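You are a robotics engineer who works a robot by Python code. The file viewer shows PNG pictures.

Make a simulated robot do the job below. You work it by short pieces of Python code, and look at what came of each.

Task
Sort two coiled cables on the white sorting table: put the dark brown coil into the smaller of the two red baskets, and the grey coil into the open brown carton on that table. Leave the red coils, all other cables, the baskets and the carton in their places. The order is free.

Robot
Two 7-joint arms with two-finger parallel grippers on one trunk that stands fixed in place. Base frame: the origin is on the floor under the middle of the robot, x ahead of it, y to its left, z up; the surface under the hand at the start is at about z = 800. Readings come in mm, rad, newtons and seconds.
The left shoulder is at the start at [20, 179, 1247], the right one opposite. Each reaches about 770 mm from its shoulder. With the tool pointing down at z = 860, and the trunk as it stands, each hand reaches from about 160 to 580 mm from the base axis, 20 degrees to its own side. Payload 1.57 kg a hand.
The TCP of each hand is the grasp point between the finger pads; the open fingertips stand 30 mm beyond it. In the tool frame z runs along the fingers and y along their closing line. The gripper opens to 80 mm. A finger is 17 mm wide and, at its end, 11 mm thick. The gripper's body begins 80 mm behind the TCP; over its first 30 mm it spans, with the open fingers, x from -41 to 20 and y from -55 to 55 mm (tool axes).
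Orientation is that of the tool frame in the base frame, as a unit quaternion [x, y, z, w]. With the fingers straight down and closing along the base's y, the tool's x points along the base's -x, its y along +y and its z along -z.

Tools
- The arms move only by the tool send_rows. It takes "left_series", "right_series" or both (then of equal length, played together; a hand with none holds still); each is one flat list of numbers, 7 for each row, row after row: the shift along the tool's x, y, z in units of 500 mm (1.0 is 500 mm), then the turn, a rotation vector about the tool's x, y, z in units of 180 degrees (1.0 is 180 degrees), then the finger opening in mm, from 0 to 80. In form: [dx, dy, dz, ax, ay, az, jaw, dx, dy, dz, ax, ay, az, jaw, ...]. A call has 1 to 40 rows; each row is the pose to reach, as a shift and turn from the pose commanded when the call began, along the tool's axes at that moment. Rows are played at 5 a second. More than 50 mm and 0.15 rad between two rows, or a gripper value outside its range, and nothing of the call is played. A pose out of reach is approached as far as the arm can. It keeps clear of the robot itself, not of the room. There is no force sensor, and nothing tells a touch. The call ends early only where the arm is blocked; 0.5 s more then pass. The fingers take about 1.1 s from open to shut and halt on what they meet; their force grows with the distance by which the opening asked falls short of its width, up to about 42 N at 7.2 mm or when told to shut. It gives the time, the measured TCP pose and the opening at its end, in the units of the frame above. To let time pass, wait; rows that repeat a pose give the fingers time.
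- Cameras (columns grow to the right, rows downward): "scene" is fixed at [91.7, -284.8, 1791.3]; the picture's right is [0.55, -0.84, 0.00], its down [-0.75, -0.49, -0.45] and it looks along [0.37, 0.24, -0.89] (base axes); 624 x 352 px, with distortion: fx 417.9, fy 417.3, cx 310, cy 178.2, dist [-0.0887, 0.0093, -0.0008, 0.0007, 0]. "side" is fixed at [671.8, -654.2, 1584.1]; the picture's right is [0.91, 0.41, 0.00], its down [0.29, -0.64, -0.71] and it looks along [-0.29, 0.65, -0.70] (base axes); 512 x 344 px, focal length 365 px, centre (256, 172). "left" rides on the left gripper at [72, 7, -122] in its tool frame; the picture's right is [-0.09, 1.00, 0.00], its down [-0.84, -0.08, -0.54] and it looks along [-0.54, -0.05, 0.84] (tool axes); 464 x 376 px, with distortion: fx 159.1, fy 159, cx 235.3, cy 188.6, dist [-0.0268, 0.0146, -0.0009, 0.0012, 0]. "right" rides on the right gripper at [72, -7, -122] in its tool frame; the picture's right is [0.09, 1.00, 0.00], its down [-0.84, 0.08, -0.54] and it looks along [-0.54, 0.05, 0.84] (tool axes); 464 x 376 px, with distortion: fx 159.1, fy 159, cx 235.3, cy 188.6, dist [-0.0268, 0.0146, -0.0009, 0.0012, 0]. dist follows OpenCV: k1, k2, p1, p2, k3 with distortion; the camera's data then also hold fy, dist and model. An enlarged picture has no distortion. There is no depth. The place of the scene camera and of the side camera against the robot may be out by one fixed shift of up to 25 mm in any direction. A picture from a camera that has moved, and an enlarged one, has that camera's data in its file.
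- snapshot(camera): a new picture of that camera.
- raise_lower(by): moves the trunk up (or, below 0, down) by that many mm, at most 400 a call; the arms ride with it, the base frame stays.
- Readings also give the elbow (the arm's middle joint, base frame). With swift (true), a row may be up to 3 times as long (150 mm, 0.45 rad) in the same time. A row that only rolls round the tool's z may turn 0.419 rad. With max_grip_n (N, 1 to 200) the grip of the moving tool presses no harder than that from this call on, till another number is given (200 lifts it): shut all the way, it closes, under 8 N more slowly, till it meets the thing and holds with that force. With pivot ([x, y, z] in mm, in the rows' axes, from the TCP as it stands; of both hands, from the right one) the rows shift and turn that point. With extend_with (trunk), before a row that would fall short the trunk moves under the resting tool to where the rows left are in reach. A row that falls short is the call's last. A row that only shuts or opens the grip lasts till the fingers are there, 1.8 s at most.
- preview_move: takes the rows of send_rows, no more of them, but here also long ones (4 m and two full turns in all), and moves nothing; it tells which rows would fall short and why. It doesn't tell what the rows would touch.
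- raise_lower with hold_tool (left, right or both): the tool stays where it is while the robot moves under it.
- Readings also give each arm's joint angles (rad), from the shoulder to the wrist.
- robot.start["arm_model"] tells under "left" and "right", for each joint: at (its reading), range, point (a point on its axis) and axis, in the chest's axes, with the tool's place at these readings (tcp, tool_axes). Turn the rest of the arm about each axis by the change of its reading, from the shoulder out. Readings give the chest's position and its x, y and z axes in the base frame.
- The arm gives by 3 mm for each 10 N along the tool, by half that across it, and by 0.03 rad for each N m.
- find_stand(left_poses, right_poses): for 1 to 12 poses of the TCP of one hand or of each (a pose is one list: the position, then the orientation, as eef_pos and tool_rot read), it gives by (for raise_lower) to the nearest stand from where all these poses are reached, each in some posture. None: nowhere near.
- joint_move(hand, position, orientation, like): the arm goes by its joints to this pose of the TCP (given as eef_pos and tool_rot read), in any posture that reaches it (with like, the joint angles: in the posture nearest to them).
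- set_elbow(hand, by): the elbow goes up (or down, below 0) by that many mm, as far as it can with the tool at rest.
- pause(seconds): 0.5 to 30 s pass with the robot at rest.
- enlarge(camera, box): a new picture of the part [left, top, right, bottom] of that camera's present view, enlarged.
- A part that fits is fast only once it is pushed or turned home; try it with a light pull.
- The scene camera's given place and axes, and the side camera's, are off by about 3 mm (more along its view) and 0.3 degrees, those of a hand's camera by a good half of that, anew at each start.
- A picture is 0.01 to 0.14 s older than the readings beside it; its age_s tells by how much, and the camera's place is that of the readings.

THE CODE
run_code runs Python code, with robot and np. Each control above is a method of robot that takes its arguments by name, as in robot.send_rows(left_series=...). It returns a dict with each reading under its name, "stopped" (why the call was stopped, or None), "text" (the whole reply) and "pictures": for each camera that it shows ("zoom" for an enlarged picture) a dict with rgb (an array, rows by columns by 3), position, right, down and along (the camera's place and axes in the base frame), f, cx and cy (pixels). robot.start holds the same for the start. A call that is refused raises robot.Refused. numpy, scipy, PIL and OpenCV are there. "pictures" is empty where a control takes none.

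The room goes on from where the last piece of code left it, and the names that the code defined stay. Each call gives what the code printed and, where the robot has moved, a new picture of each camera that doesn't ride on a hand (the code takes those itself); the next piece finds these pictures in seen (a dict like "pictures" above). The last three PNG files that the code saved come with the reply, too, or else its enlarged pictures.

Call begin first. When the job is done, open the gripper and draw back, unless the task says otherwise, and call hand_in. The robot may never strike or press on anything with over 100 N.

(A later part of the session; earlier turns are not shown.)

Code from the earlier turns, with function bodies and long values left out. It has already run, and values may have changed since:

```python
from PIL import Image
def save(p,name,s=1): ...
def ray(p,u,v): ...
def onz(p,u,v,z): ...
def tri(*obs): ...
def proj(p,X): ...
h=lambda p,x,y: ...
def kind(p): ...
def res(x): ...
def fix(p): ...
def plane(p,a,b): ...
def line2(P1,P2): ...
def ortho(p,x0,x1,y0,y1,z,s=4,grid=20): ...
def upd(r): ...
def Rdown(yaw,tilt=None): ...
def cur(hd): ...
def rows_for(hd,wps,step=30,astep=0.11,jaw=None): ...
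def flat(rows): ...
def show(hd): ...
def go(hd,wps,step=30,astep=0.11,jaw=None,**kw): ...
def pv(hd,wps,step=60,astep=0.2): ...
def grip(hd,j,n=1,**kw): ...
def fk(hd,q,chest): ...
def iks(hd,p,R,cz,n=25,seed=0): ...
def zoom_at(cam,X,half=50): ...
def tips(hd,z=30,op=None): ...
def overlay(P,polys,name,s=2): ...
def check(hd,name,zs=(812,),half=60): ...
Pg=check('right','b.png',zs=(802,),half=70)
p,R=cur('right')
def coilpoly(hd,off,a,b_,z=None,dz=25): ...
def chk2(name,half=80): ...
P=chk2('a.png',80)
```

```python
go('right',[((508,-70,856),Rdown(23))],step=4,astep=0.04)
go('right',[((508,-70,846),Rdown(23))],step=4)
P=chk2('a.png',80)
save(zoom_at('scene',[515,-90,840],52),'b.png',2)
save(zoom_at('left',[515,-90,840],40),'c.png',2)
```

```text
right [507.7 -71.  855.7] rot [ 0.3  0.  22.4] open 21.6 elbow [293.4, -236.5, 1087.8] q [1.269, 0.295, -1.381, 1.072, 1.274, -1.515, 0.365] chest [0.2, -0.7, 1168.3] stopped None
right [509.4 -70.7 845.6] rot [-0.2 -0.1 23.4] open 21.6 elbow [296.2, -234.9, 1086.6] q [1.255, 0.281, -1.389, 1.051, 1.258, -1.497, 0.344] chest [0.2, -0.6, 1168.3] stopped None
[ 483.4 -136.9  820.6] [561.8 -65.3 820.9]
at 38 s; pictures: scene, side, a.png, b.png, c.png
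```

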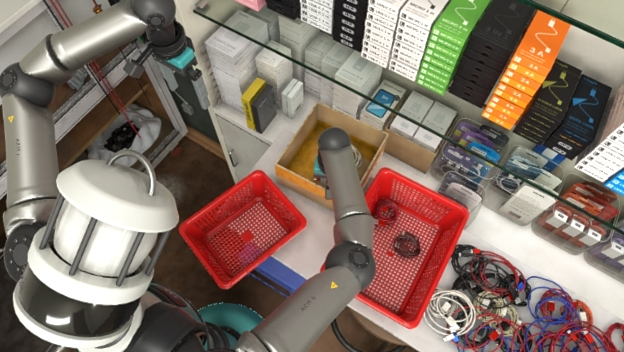

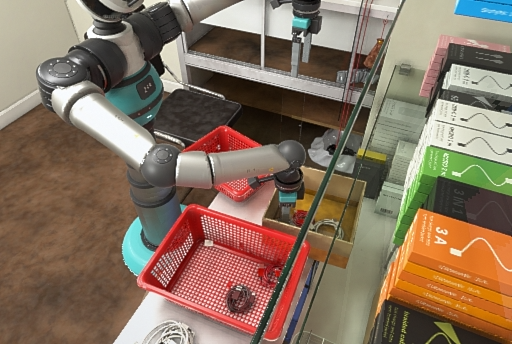

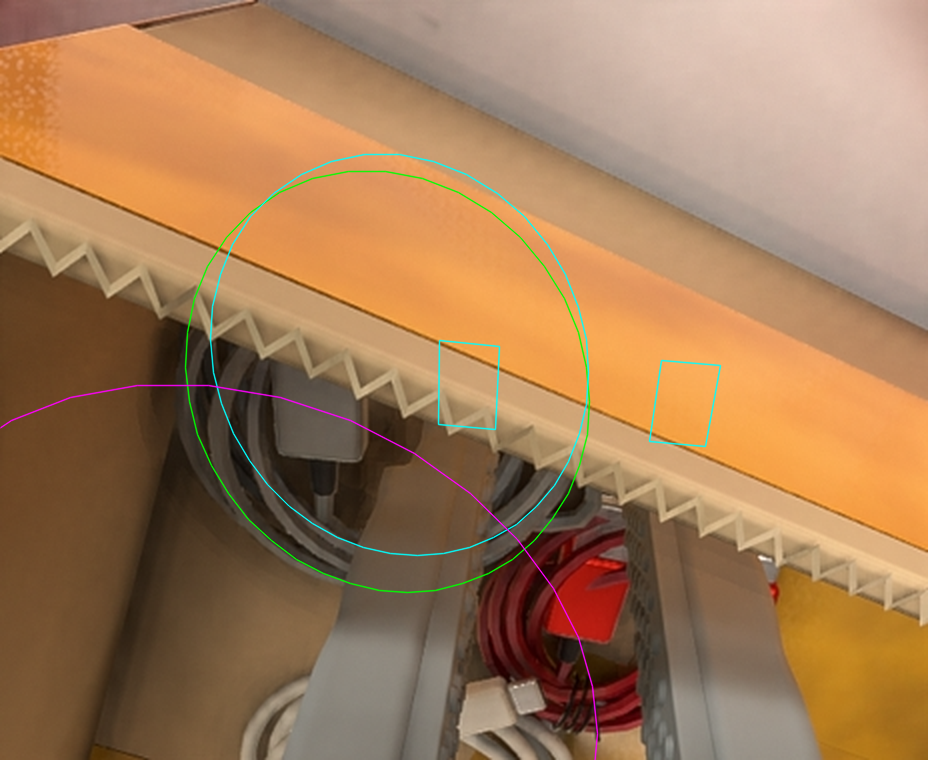

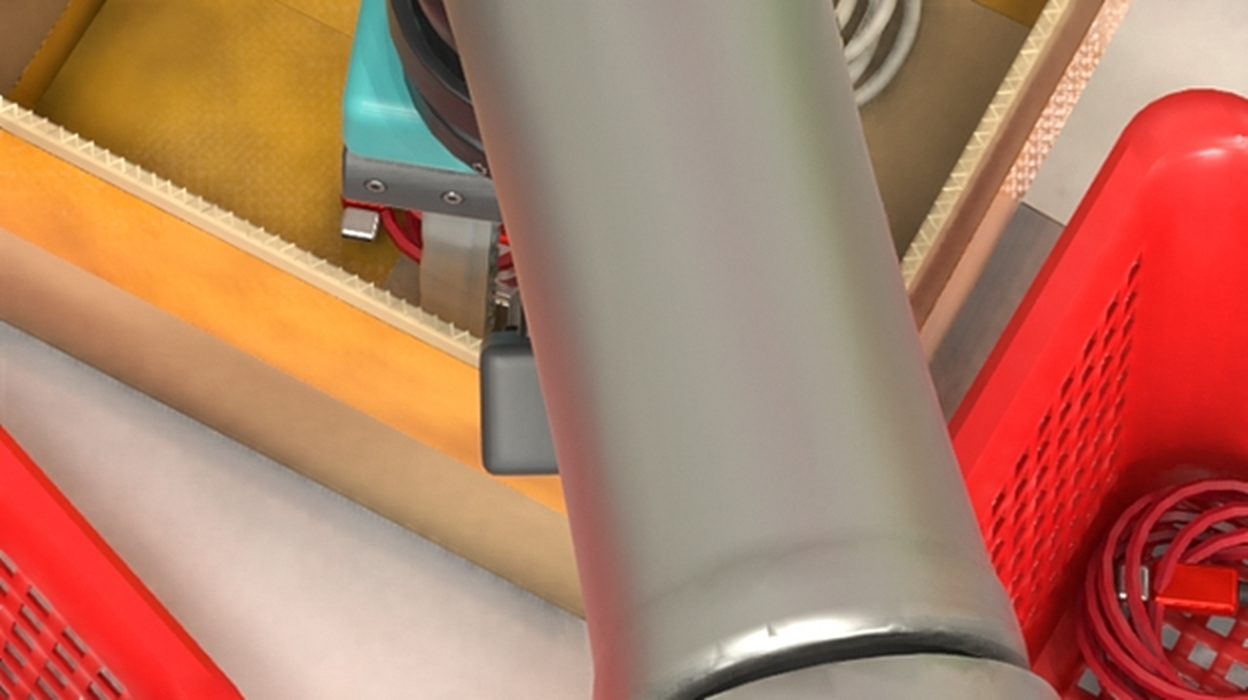

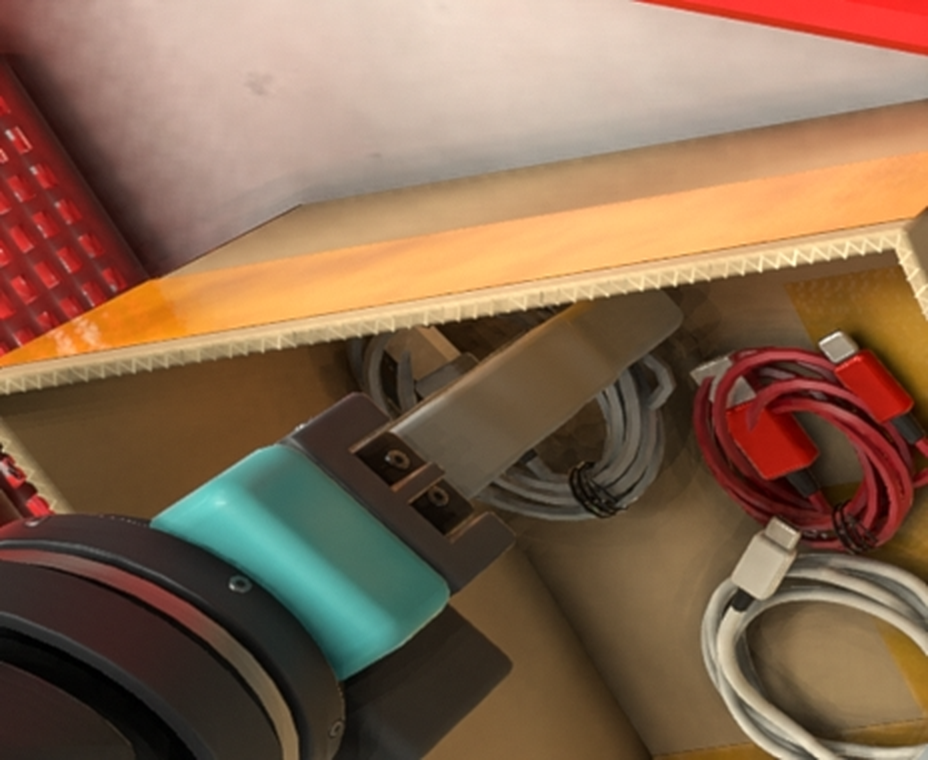

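```python
go('right',[((507.5,-70.5,838),Rdown(23))],step=3)
P=chk2('a.png',80)
save(zoom_at('left',[515,-90,840],40),'c.png',2)
```

```text
right [507.5 -71.6 839.1] rot [ 0.2  0.1 22.8] open 21.6 elbow [295.2, -231.4, 1080.7] q [1.239, 0.279, -1.388, 1.037, 1.258, -1.484, 0.344] chest [0.3, -0.7, 1168.3] stopped None
[ 481.  -137.7  813.8] [559.5 -66.2 814.1]
at 39 s; pictures: scene, side, a.png, c.png
```

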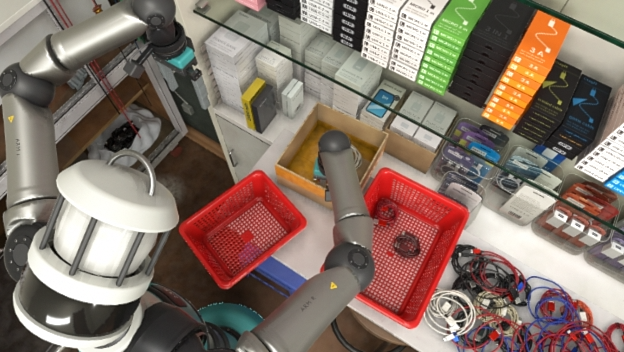

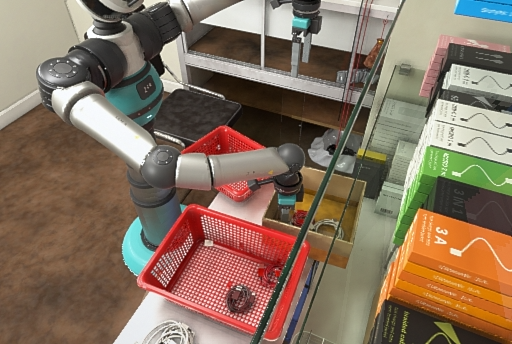

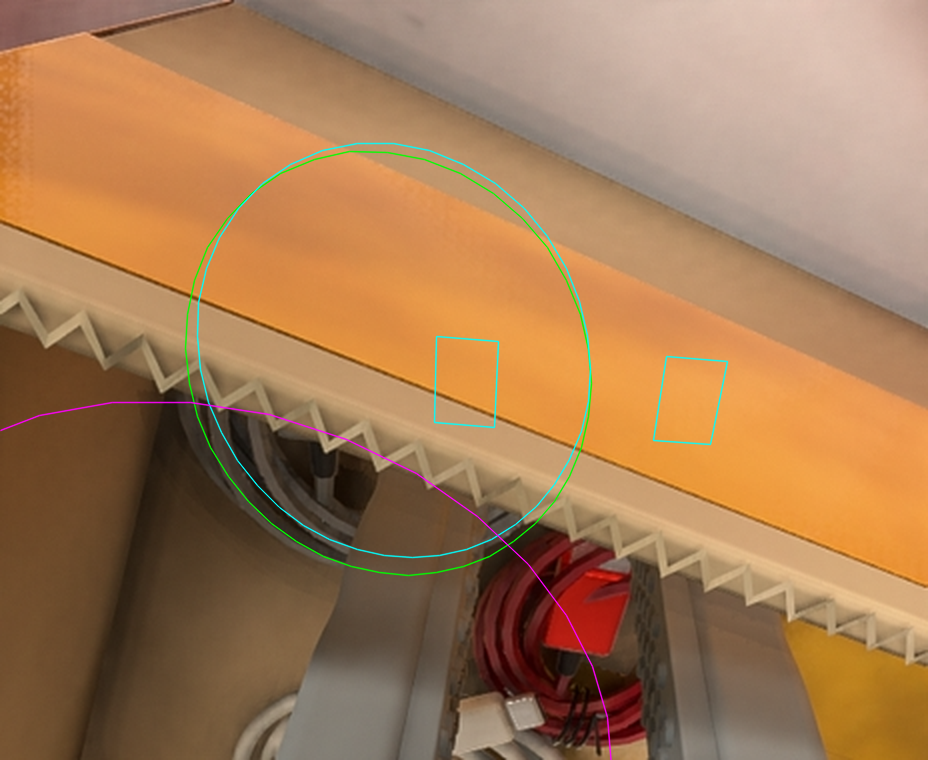

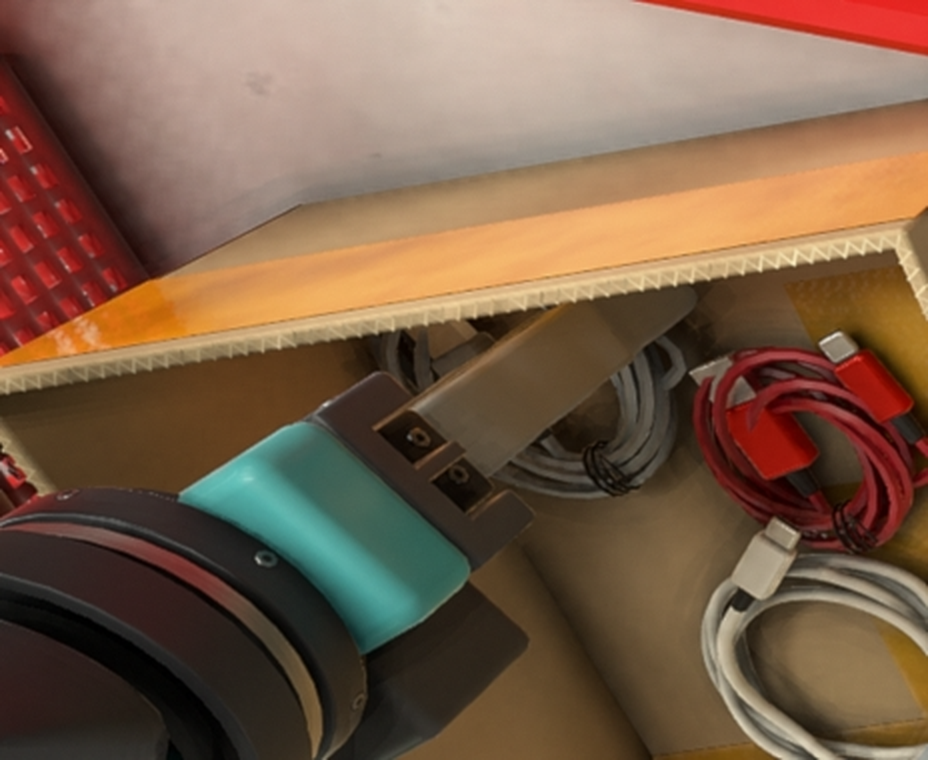

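```python
go('right',[((507.5,-71.3,837),Rdown(23))],step=3)
grip('right',30)
upd(robot.pause(seconds=0.5))
save(zoom_at('left',[515,-90,840],40),'a.png',2)
go('right',[((508,-71,865),Rdown(23))],step=6)
save(zoom_at('left',[515,-90,840],40),'b.png',2)
```

```text
right [508.  -70.5 837.9] rot [ 0.  -0.1 22.8] open 21.6 elbow [293.1, -230.1, 1081.3] q [1.237, 0.278, -1.393, 1.04, 1.25, -1.48, 0.351] chest [0.2, -0.6, 1168.3] stopped None
right [508.  -70.5 837.8] rot [ 0.  -0.1 23. ] open 29.5 elbow [293.1, -230.1, 1081.3] q [1.237, 0.278, -1.391, 1.04, 1.25, -1.48, 0.351] chest [0.2, -0.6, 1168.3] stopped None
right [506.8 -71.  865.5] rot [ 0.  -0.1 22.8] open 29.5 elbow [297.5, -239.1, 1094.5] q [1.293, 0.305, -1.401, 1.103, 1.295, -1.524, 0.384] chest [1.1, 0.6, 1169.5] stopped None
at 42 s; pictures: scene, side, a.png, b.png
```

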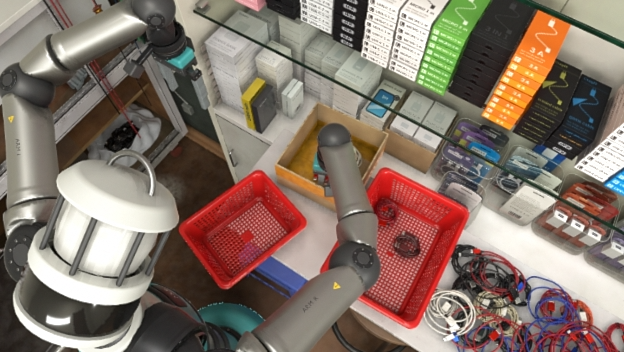

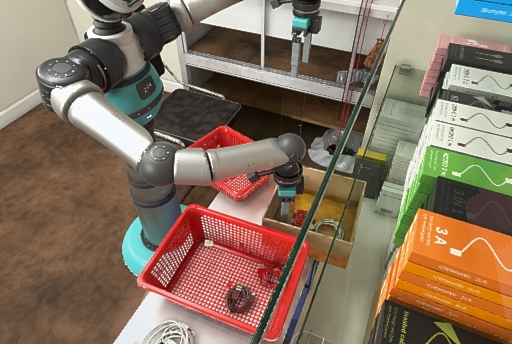

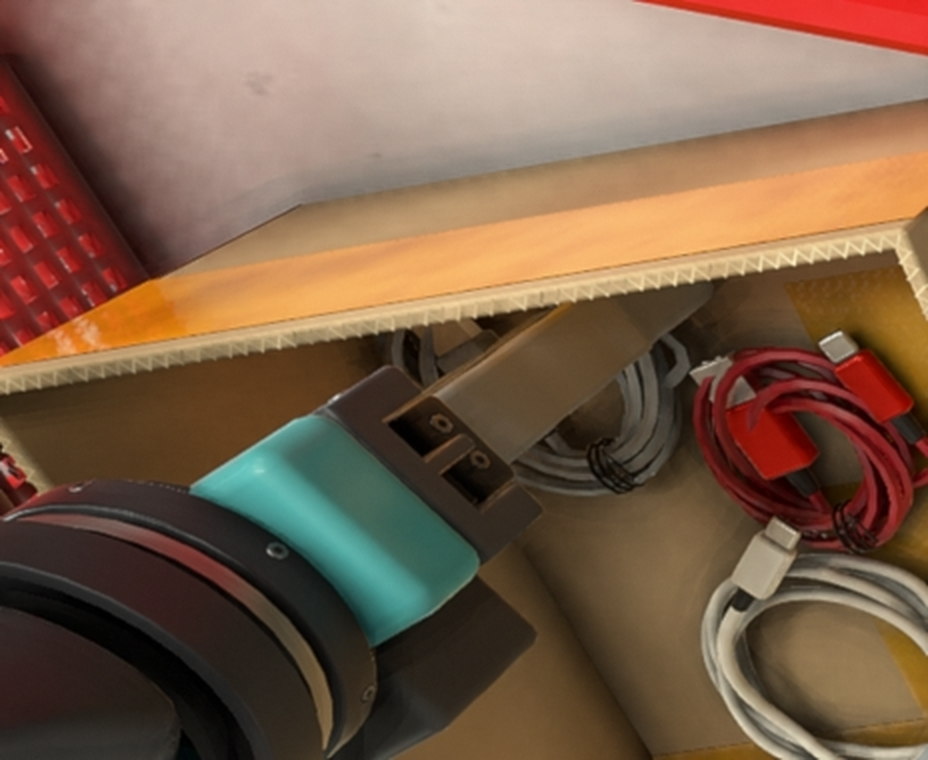

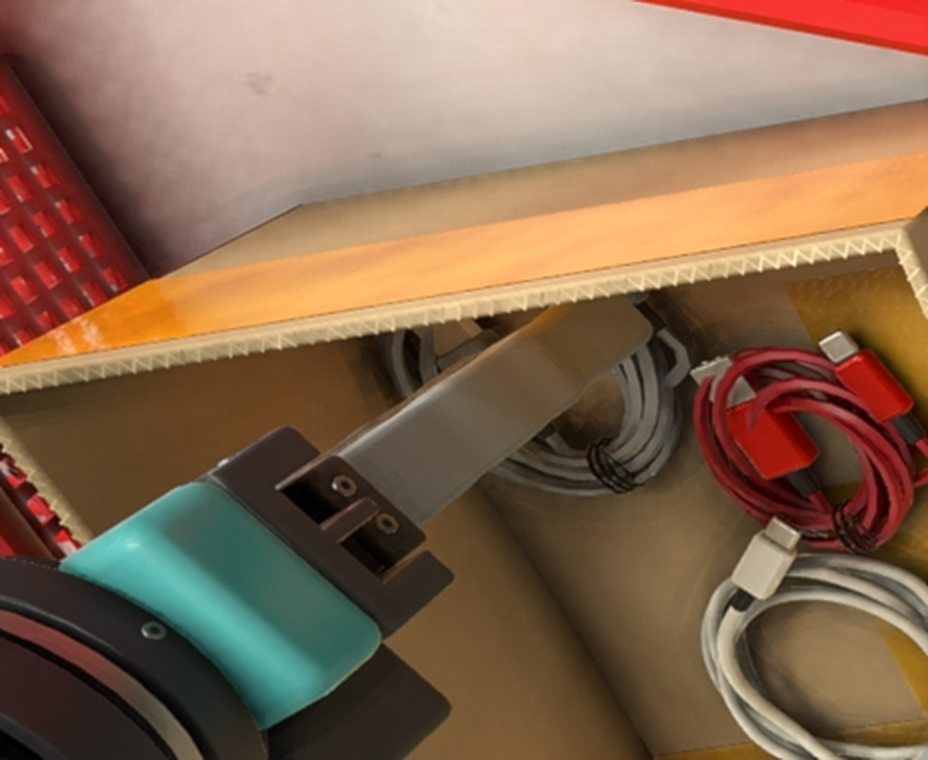

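```python
go('right',[((514,-70,900),Rdown(23)),((520,-70,975),Rdown(23)),((555,-70,975),Rdown(0))],step=20)
save(zoom_at('right',[540,-70,810],70),'a.png',2)
pv('right',[((494,-305,975),Rdown(-90)),((494,-305,834),None),((494,-305,975),None),((338,28,975),Rdown(-17)),((338,28,834),None)])
go('right',[((494,-305,975),Rdown(-90))],step=25,jaw=80)
go('right',[((494,-305,875),Rdown(-90))],step=15)
P=check('right','b.png',zs=(808,),half=80)
```

```text
right [555.7 -67.9 973.8] rot [0.1 0.2 0. ] open 29.5 elbow [312.5, -179.2, 1157.9] q [1.511, 0.101, -1.29, 0.66, 1.318, -1.693, 0.536] chest [1.1, 0.6, 1169.5] stopped None
every row is in reach
right [ 493.1 -307.4  977. ] rot [ -0.3  -0.1 -89.8] open 79.2 elbow [235.6, -375.6, 1138.9] q [1.414, 0.822, -1.213, 1.223, 1.382, -1.763, 1.932] chest [0.4, -1.4, 1164.6] stopped None
right [ 495.2 -304.1  875.4] rot [ -0.3  -0.1 -89.8] open 79.2 elbow [232.2, -369.7, 1098.8] q [1.222, 0.792, -1.23, 1.171, 1.311, -1.557, 1.908] chest [0.5, -1.2, 1164.6] stopped None
at 49 s; pictures: scene, side, a.png, b.png
```

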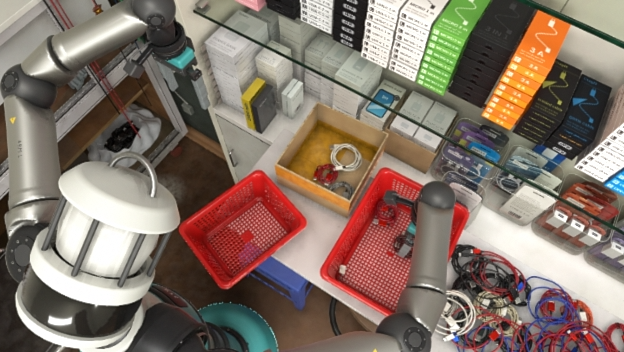

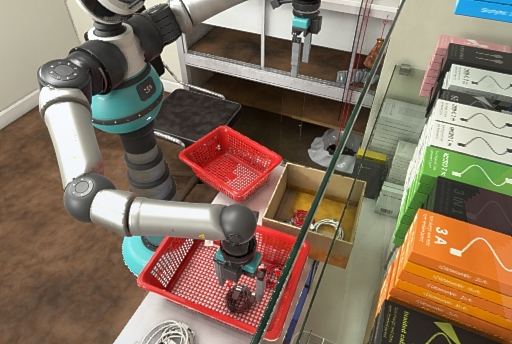

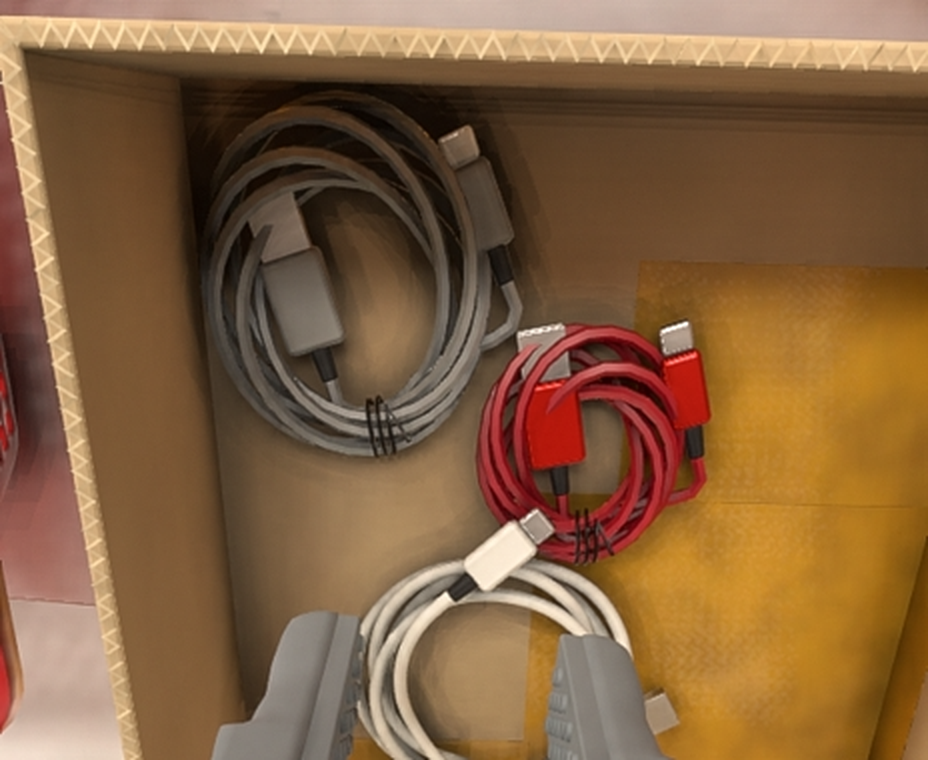

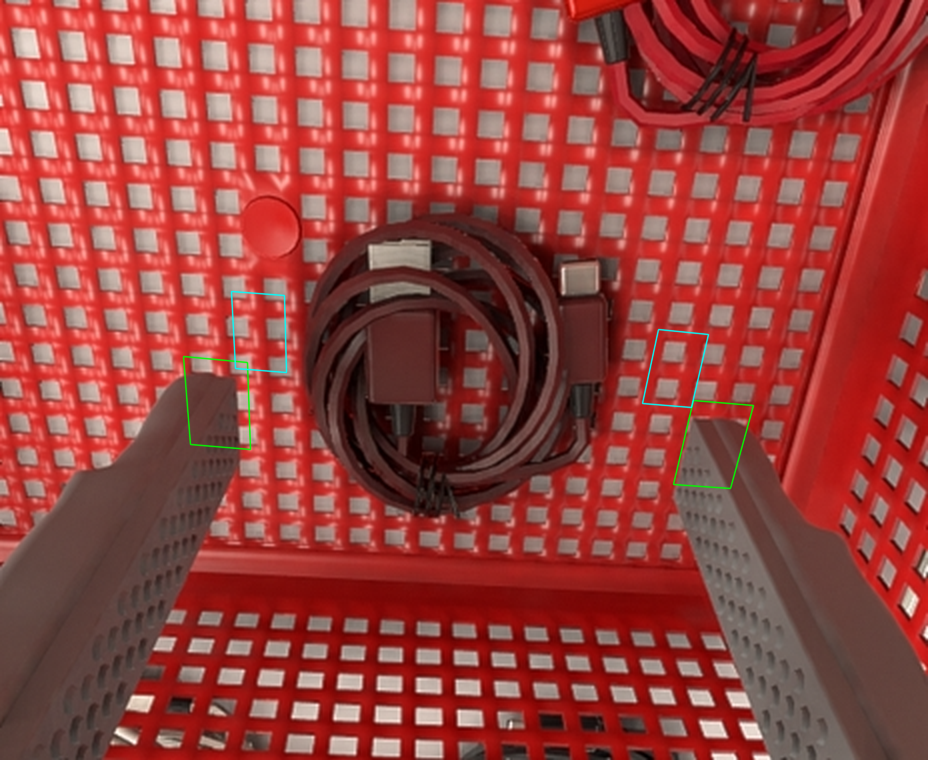

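```python
go('right',[((494.5,-304.5,851),Rdown(-90))],step=8)
go('right',[((494.5,-304.5,835),Rdown(-90))],step=5)
P=check('right','a.png',zs=(802,),half=80)
```

```text
right [ 495.8 -305.8  849.1] rot [  0.3  -0.3 -90.2] open 79.2 elbow [234.5, -366.3, 1089.3] q [1.187, 0.784, -1.267, 1.143, 1.312, -1.478, 1.906] chest [0.4, -0.4, 1165.7] stopped None
right [ 493.5 -303.4  833.9] rot [ -0.1   0.6 -90.2] open 79.2 elbow [231.4, -360.2, 1084.2] q [1.164, 0.766, -1.269, 1.112, 1.311, -1.461, 1.892] chest [0.4, -0.4, 1165.7] stopped None
at 52 s; pictures: scene, side, a.png
```

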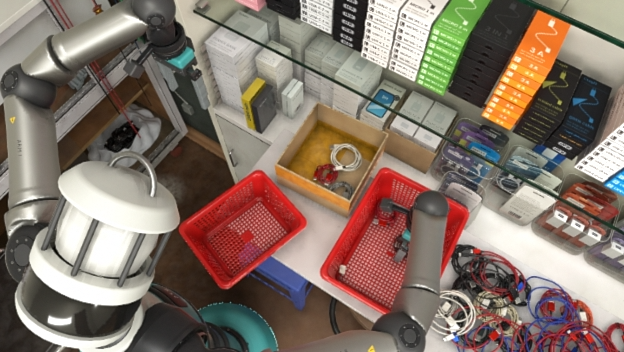

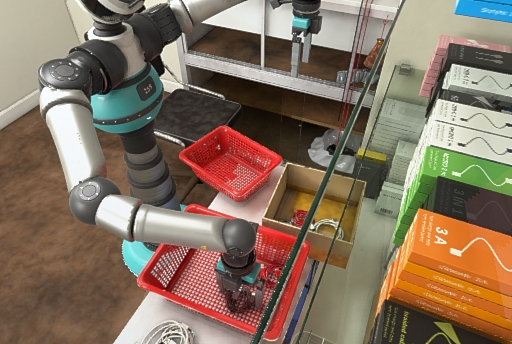

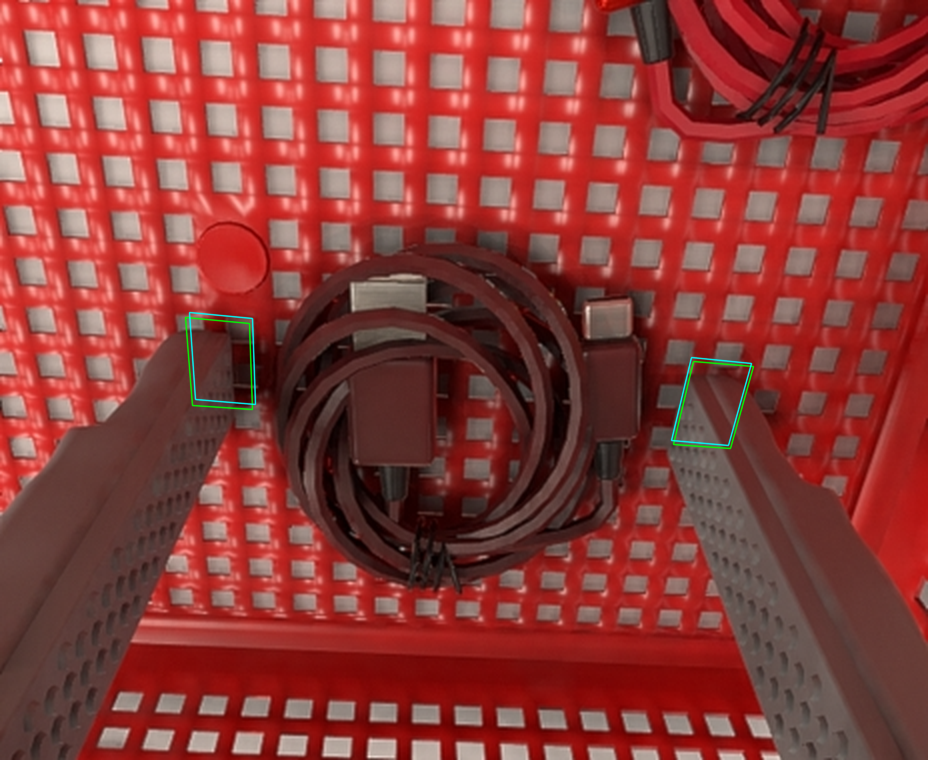

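```python
grip('right',0,max_grip_n=15)
upd(robot.pause(seconds=0.5));show('right')
Pb=check('right','a.png',zs=(802,),half=80);poseB=cur('right')
go('right',[((493.5,-303.4,870),Rdown(-90))],step=8)
p,R=cur('right');P=zoom_at('right',[p[0],p[1],p[2]-30],80);save(P,'b.png',2)
Image.fromarray(ortho(Pb,440,550,-360,-250,810,7,10)).save('c.png')
```

```text
right [ 494.5 -303.4  834.4] rot [ -0.1   0.4 -90.3] open 64.7 elbow [235.6, -361.3, 1082.6] q [1.166, 0.761, -1.269, 1.105, 1.309, -1.461, 1.89] chest [0.4, -0.4, 1165.7] stopped None
right [ 494.5 -303.4  834.4] rot [ -0.1   0.4 -90.3] open 64.7 elbow [235.6, -361.3, 1082.6] q [1.166, 0.763, -1.269, 1.105, 1.309, -1.461, 1.89] chest [0.4, -0.4, 1165.7] stopped None
right [ 493.2 -302.4  871.1] rot [  0.3  -0.1 -89.8] open 65.8 elbow [230.4, -369.1, 1096.3] q [1.211, 0.803, -1.243, 1.196, 1.318, -1.534, 1.922] chest [0.5, -0.4, 1165.7] stopped None
at 56 s; pictures: scene, side, a.png, b.png, c.png
```

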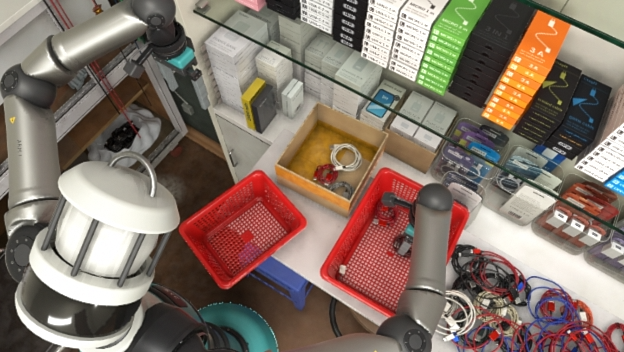

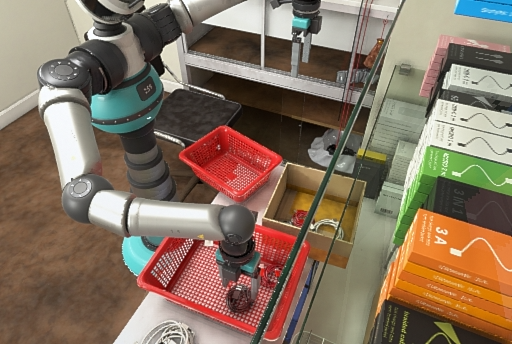

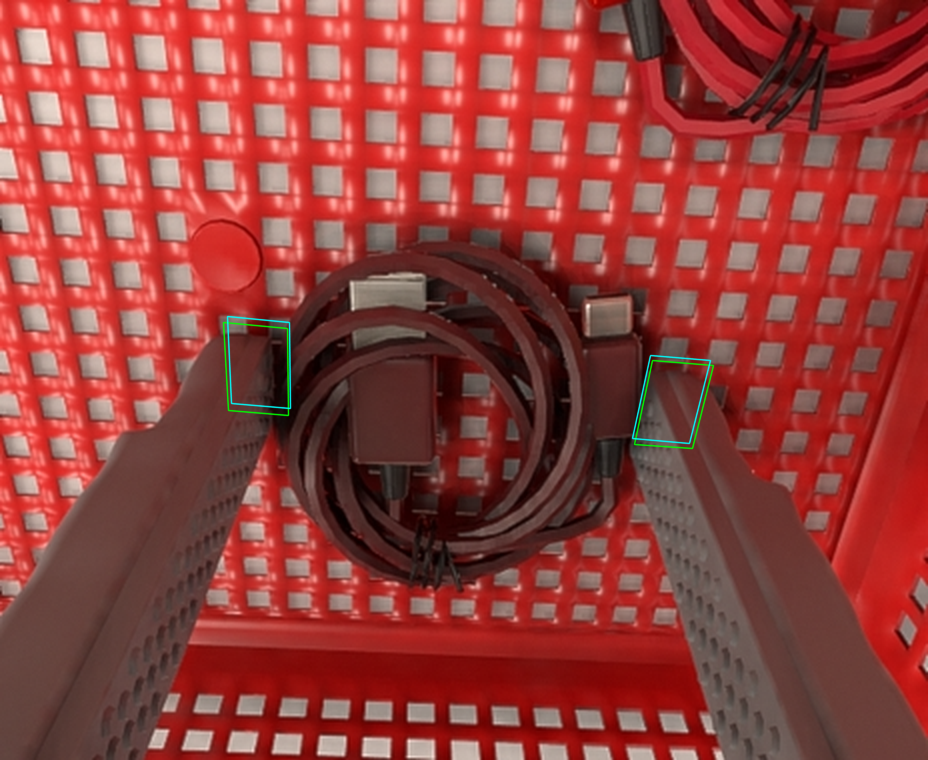

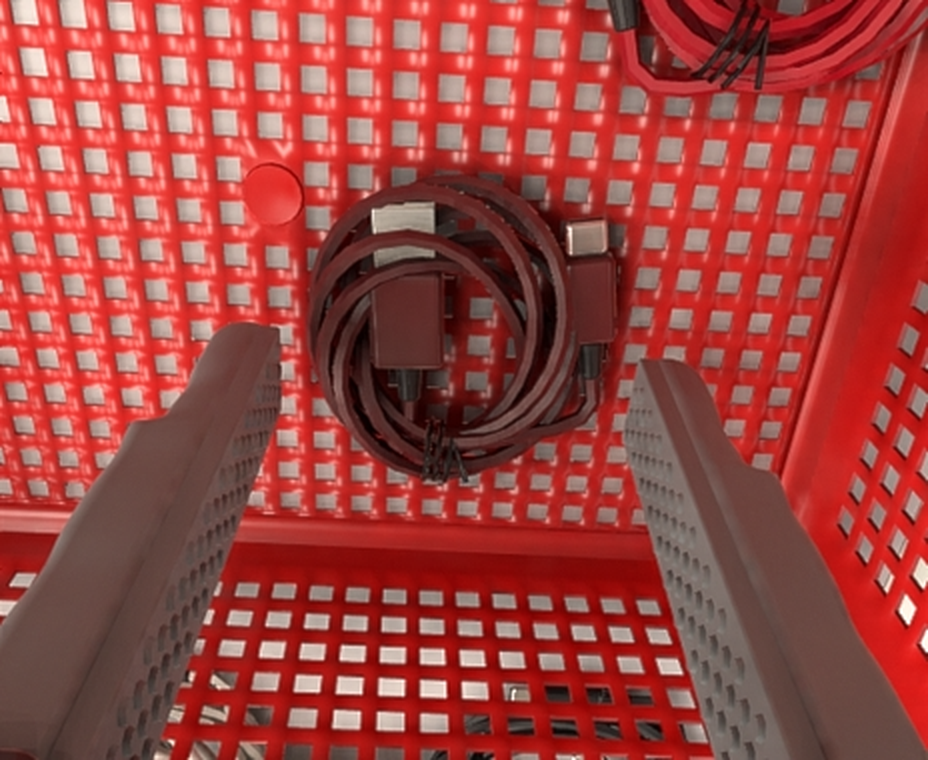

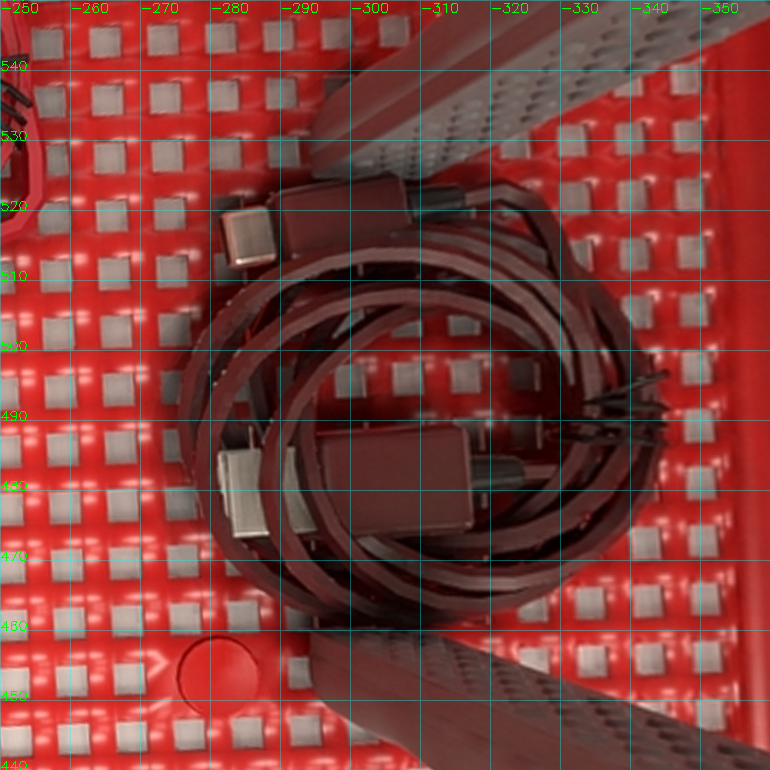

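```python
r=upd(robot.pause(seconds=0.5));print(r['text'])
grip('right',80,max_grip_n=200)
go('right',[((494.5,-305,851),Rdown(-90))],step=8)
go('right',[((494.5,-305,835),Rdown(-90))],step=5)
P=check('right','a.png',zs=(802,),half=80)
```

```text
clock: 58.2
left_eef_pos: [421.7, 239.6, 1119.3]
left_tool_rot: [0.0, 1.0, 0.0, 0.0]
left_opening: 80.0
left_joint angles: [1.976, 0.885, -1.593, 1.564, 1.833, -1.862, 0.714]
left_elbow: [211.6, 386.9, 1247.3]
right_eef_pos: [492.6, -302.7, 871.2]
right_tool_rot: [0.706, 0.708, 0.001, 0.002]
right_opening: 20.7
right_joint angles: [1.213, 0.803, -1.241, 1.196, 1.318, -1.538, 1.922]
right_elbow: [229.9, -369.9, 1096.3]
trunk travel left (down, up): [-220.0, 350.0]
chest position: [0.4, -0.4, 1165.7]
chest axes: [[1.0, 0.0, 0.0], [0.0, 1.0, 0.0], [0.0, 0.0, 1.0]]
right [ 492.6 -302.7  871.2] rot [  0.1  -0.3 -89.8] open 80.1 elbow [229.9, -369.9, 1096.3] q [1.213, 0.803, -1.241, 1.196, 1.318, -1.538, 1.922] chest [0.4, -0.4, 1165.7] stopped None
right [ 493.8 -306.8  849.5] rot [  0.1  -0.1 -89.8] open 80.1 elbow [234.6, -367.2, 1086.0] q [1.176, 0.782, -1.244, 1.14, 1.302, -1.491, 1.89] chest [0.3, -0.4, 1165.7] stopped None
right [ 494.6 -304.7  836. ] rot [ -0.1   0.4 -90.2] open 80.1 elbow [235.0, -358.4, 1081.3] q [1.157, 0.759, -1.246, 1.107, 1.297, -1.47, 1.885] chest [0.2, -0.5, 1165.7] stopped None
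at 61 s; pictures: scene, side, a.png
```

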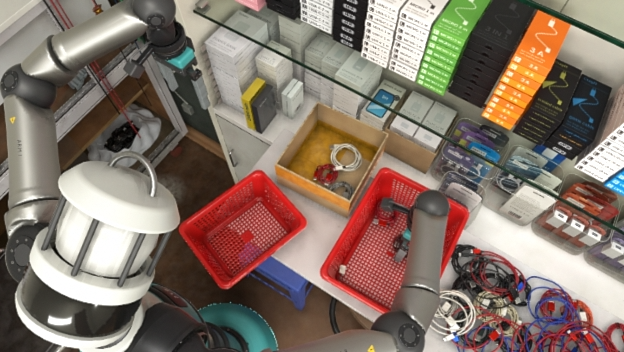

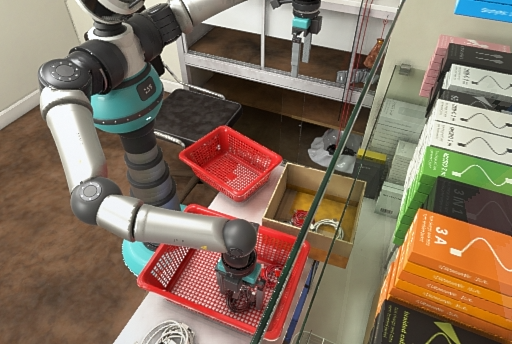

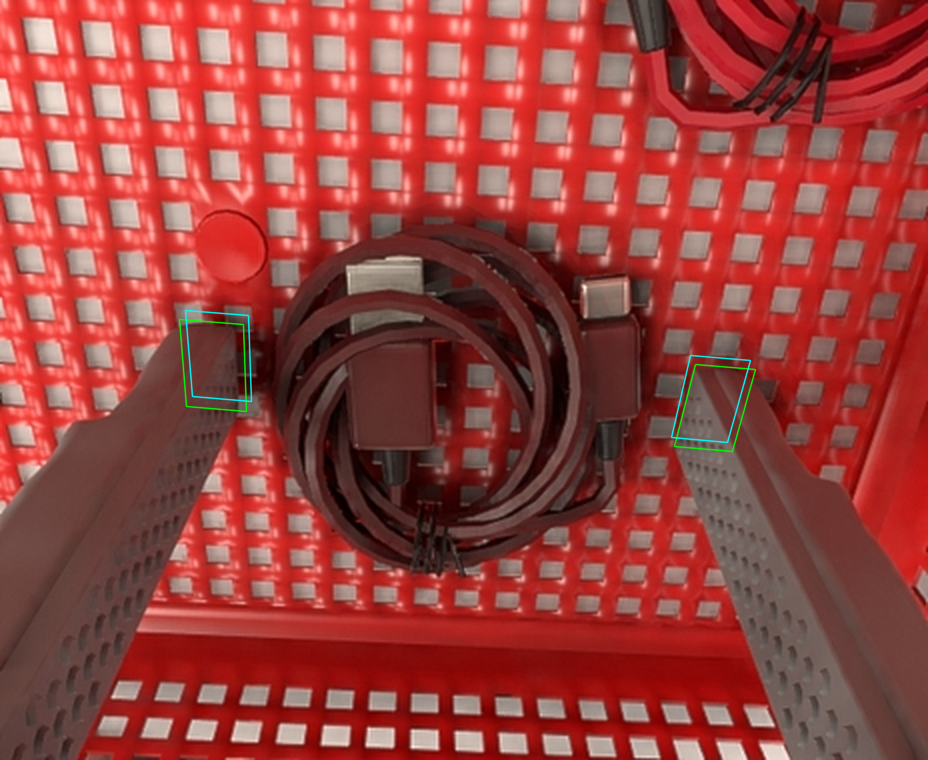

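```python
go('right',[((494.6,-305,834.3),Rdown(-90))],step=5)
grip('right',70)
grip('right',59)
upd(robot.pause(seconds=0.7));show('right')
Pb=check('right','a.png',zs=(802,),half=80);poseB=cur('right')
go('right',[((494.5,-305,855),Rdown(-90))],step=5)
upd(robot.pause(seconds=0.5));show('right')
p,R=cur('right');P=zoom_at('right',[p[0],p[1],p[2]-30],80);save(P,'b.png',2)
```

```text
right [ 495.1 -303.9  834.2] rot [ -0.1  -0.1 -90.2] open 80.1 elbow [232.3, -360.8, 1082.7] q [1.154, 0.761, -1.25, 1.119, 1.286, -1.464, 1.897] chest [0.4, -0.4, 1165.7] stopped None
right [ 494.9 -303.9  834.1] rot [ -0.1  -0.1 -90.2] open 70.2 elbow [232.3, -360.8, 1082.7] q [1.154, 0.761, -1.25, 1.119, 1.286, -1.464, 1.897] chest [0.4, -0.4, 1165.7] stopped None
right [ 494.9 -303.9  834.1] rot [ -0.1  -0.1 -90.2] open 64.6 elbow [232.3, -360.8, 1082.7] q [1.154, 0.761, -1.25, 1.119, 1.286, -1.464, 1.897] chest [0.4, -0.4, 1165.7] stopped None
right [ 494.9 -303.9  834.1] rot [ -0.1  -0.1 -90.2] open 64.6 elbow [232.3, -360.8, 1082.7] q [1.154, 0.761, -1.25, 1.119, 1.286, -1.464, 1.897] chest [0.4, -0.4, 1165.7] stopped None
right [ 496.1 -305.3  854.4] rot [  0.1   0.3 -90. ] open 64.6 elbow [235.3, -367.4, 1091.9] q [1.215, 0.785, -1.285, 1.141, 1.335, -1.496, 1.901] chest [-0.5, -0.1, 1163.2] stopped None
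right [ 496.1 -305.4  854.2] rot [  0.    0.1 -90. ] open 64.6 elbow [235.3, -367.4, 1091.9] q [1.213, 0.785, -1.283, 1.14, 1.333, -1.496, 1.901] chest [-0.6, -0.1, 1163.3] stopped None
at 66 s; pictures: scene, side, a.png, b.png
```

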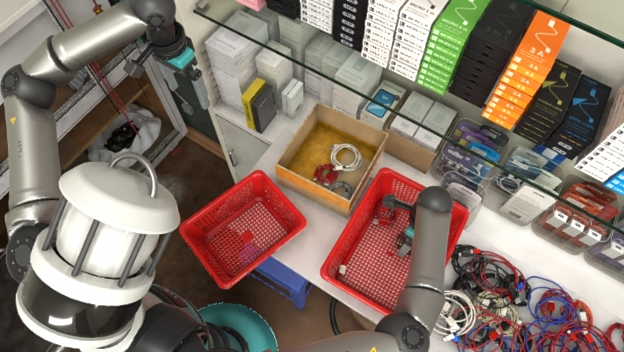

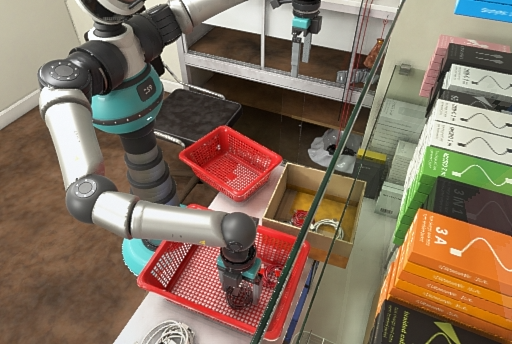

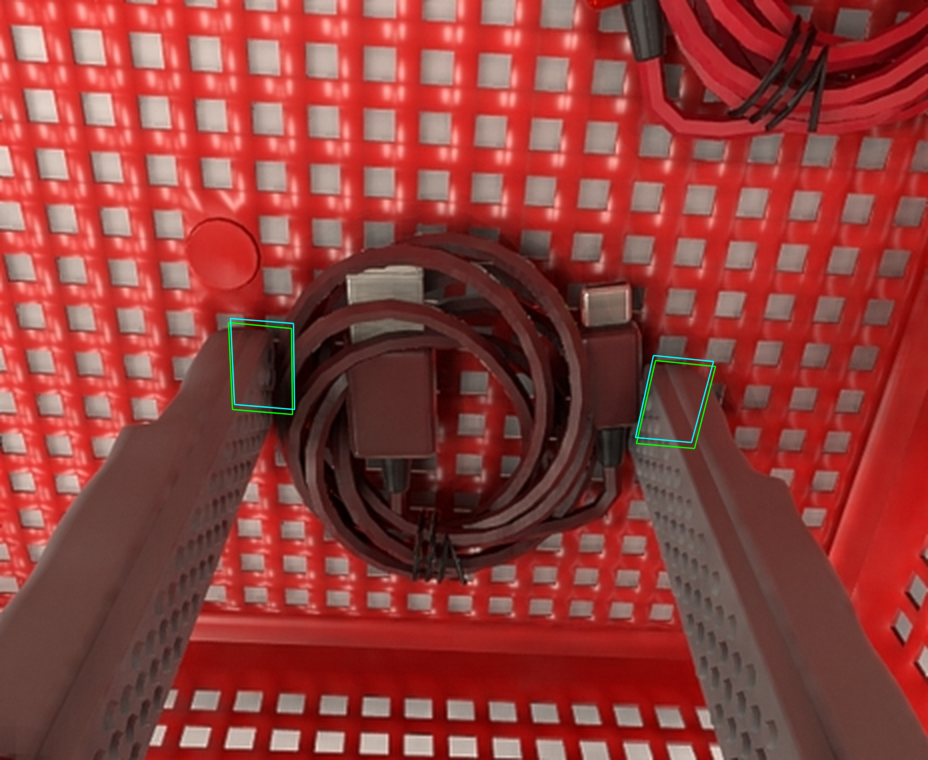

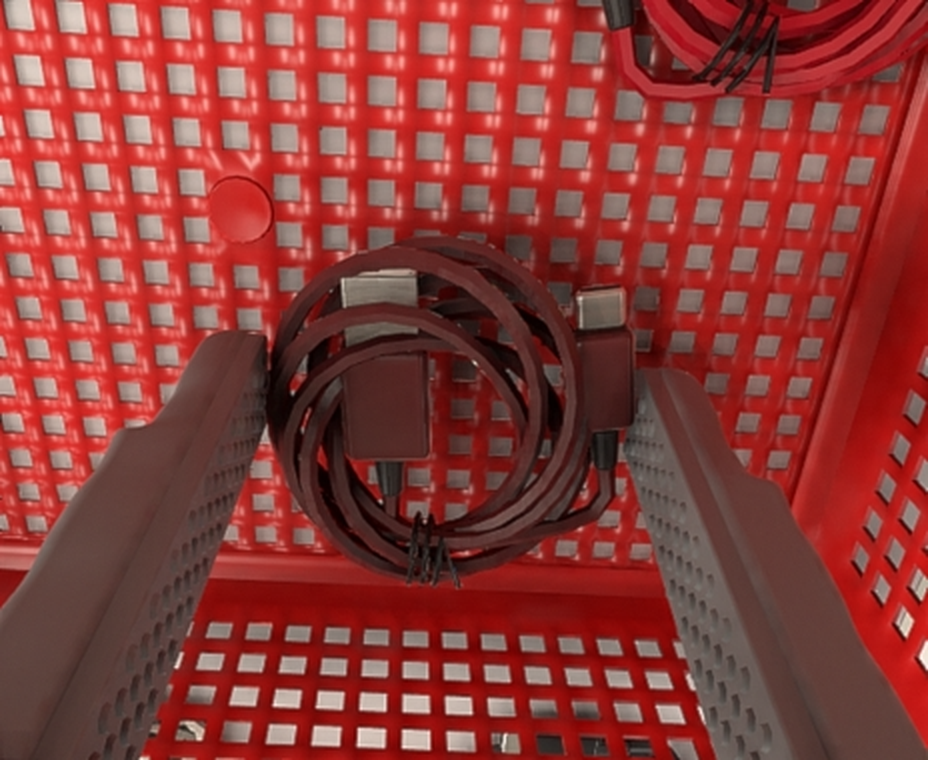

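```python
go('right',[((494,-305,970),Rdown(-90))],step=15)
go('right',[((400,-130,970),Rdown(-53)),((330,31,970),Rdown(-17))],step=20,astep=0.09)
go('right',[((330,31,925),Rdown(-17))],step=10)
SB=zoom_at('right',[325,32,810],100);save(SB,'a.png',2)
SL=zoom_at('left',[325,32,820],70);save(SL,'b.png',2)
Image.fromarray(ortho(SB,240,420,-60,130,802,5,10)).save('c.png')
```

```text
right [ 492.4 -305.4  972.3] rot [  0.    0.1 -90. ] open 64.6 elbow [237.2, -373.4, 1136.3] q [1.398, 0.82, -1.201, 1.223, 1.377, -1.759, 1.936] chest [-0.5, -0.1, 1163.3] stopped None
right [331.2  30.3 966.2] rot [  0.   -0.2 -16.8] open 64.6 elbow [305.7, -234.5, 1129.4] q [1.438, 0.288, -1.388, 1.89, 1.492, -1.751, 1.88] chest [0.3, 0.9, 1163.0] stopped None
right [327.8  30.3 925.9] rot [ -0.1  -0.2 -16.9] open 64.6 elbow [303.1, -237.3, 1109.0] q [1.367, 0.293, -1.445, 1.892, 1.401, -1.695, 1.871] chest [0.4, 1.0, 1163.0] stopped None
at 74 s; pictures: scene, side, a.png, b.png, c.png
```

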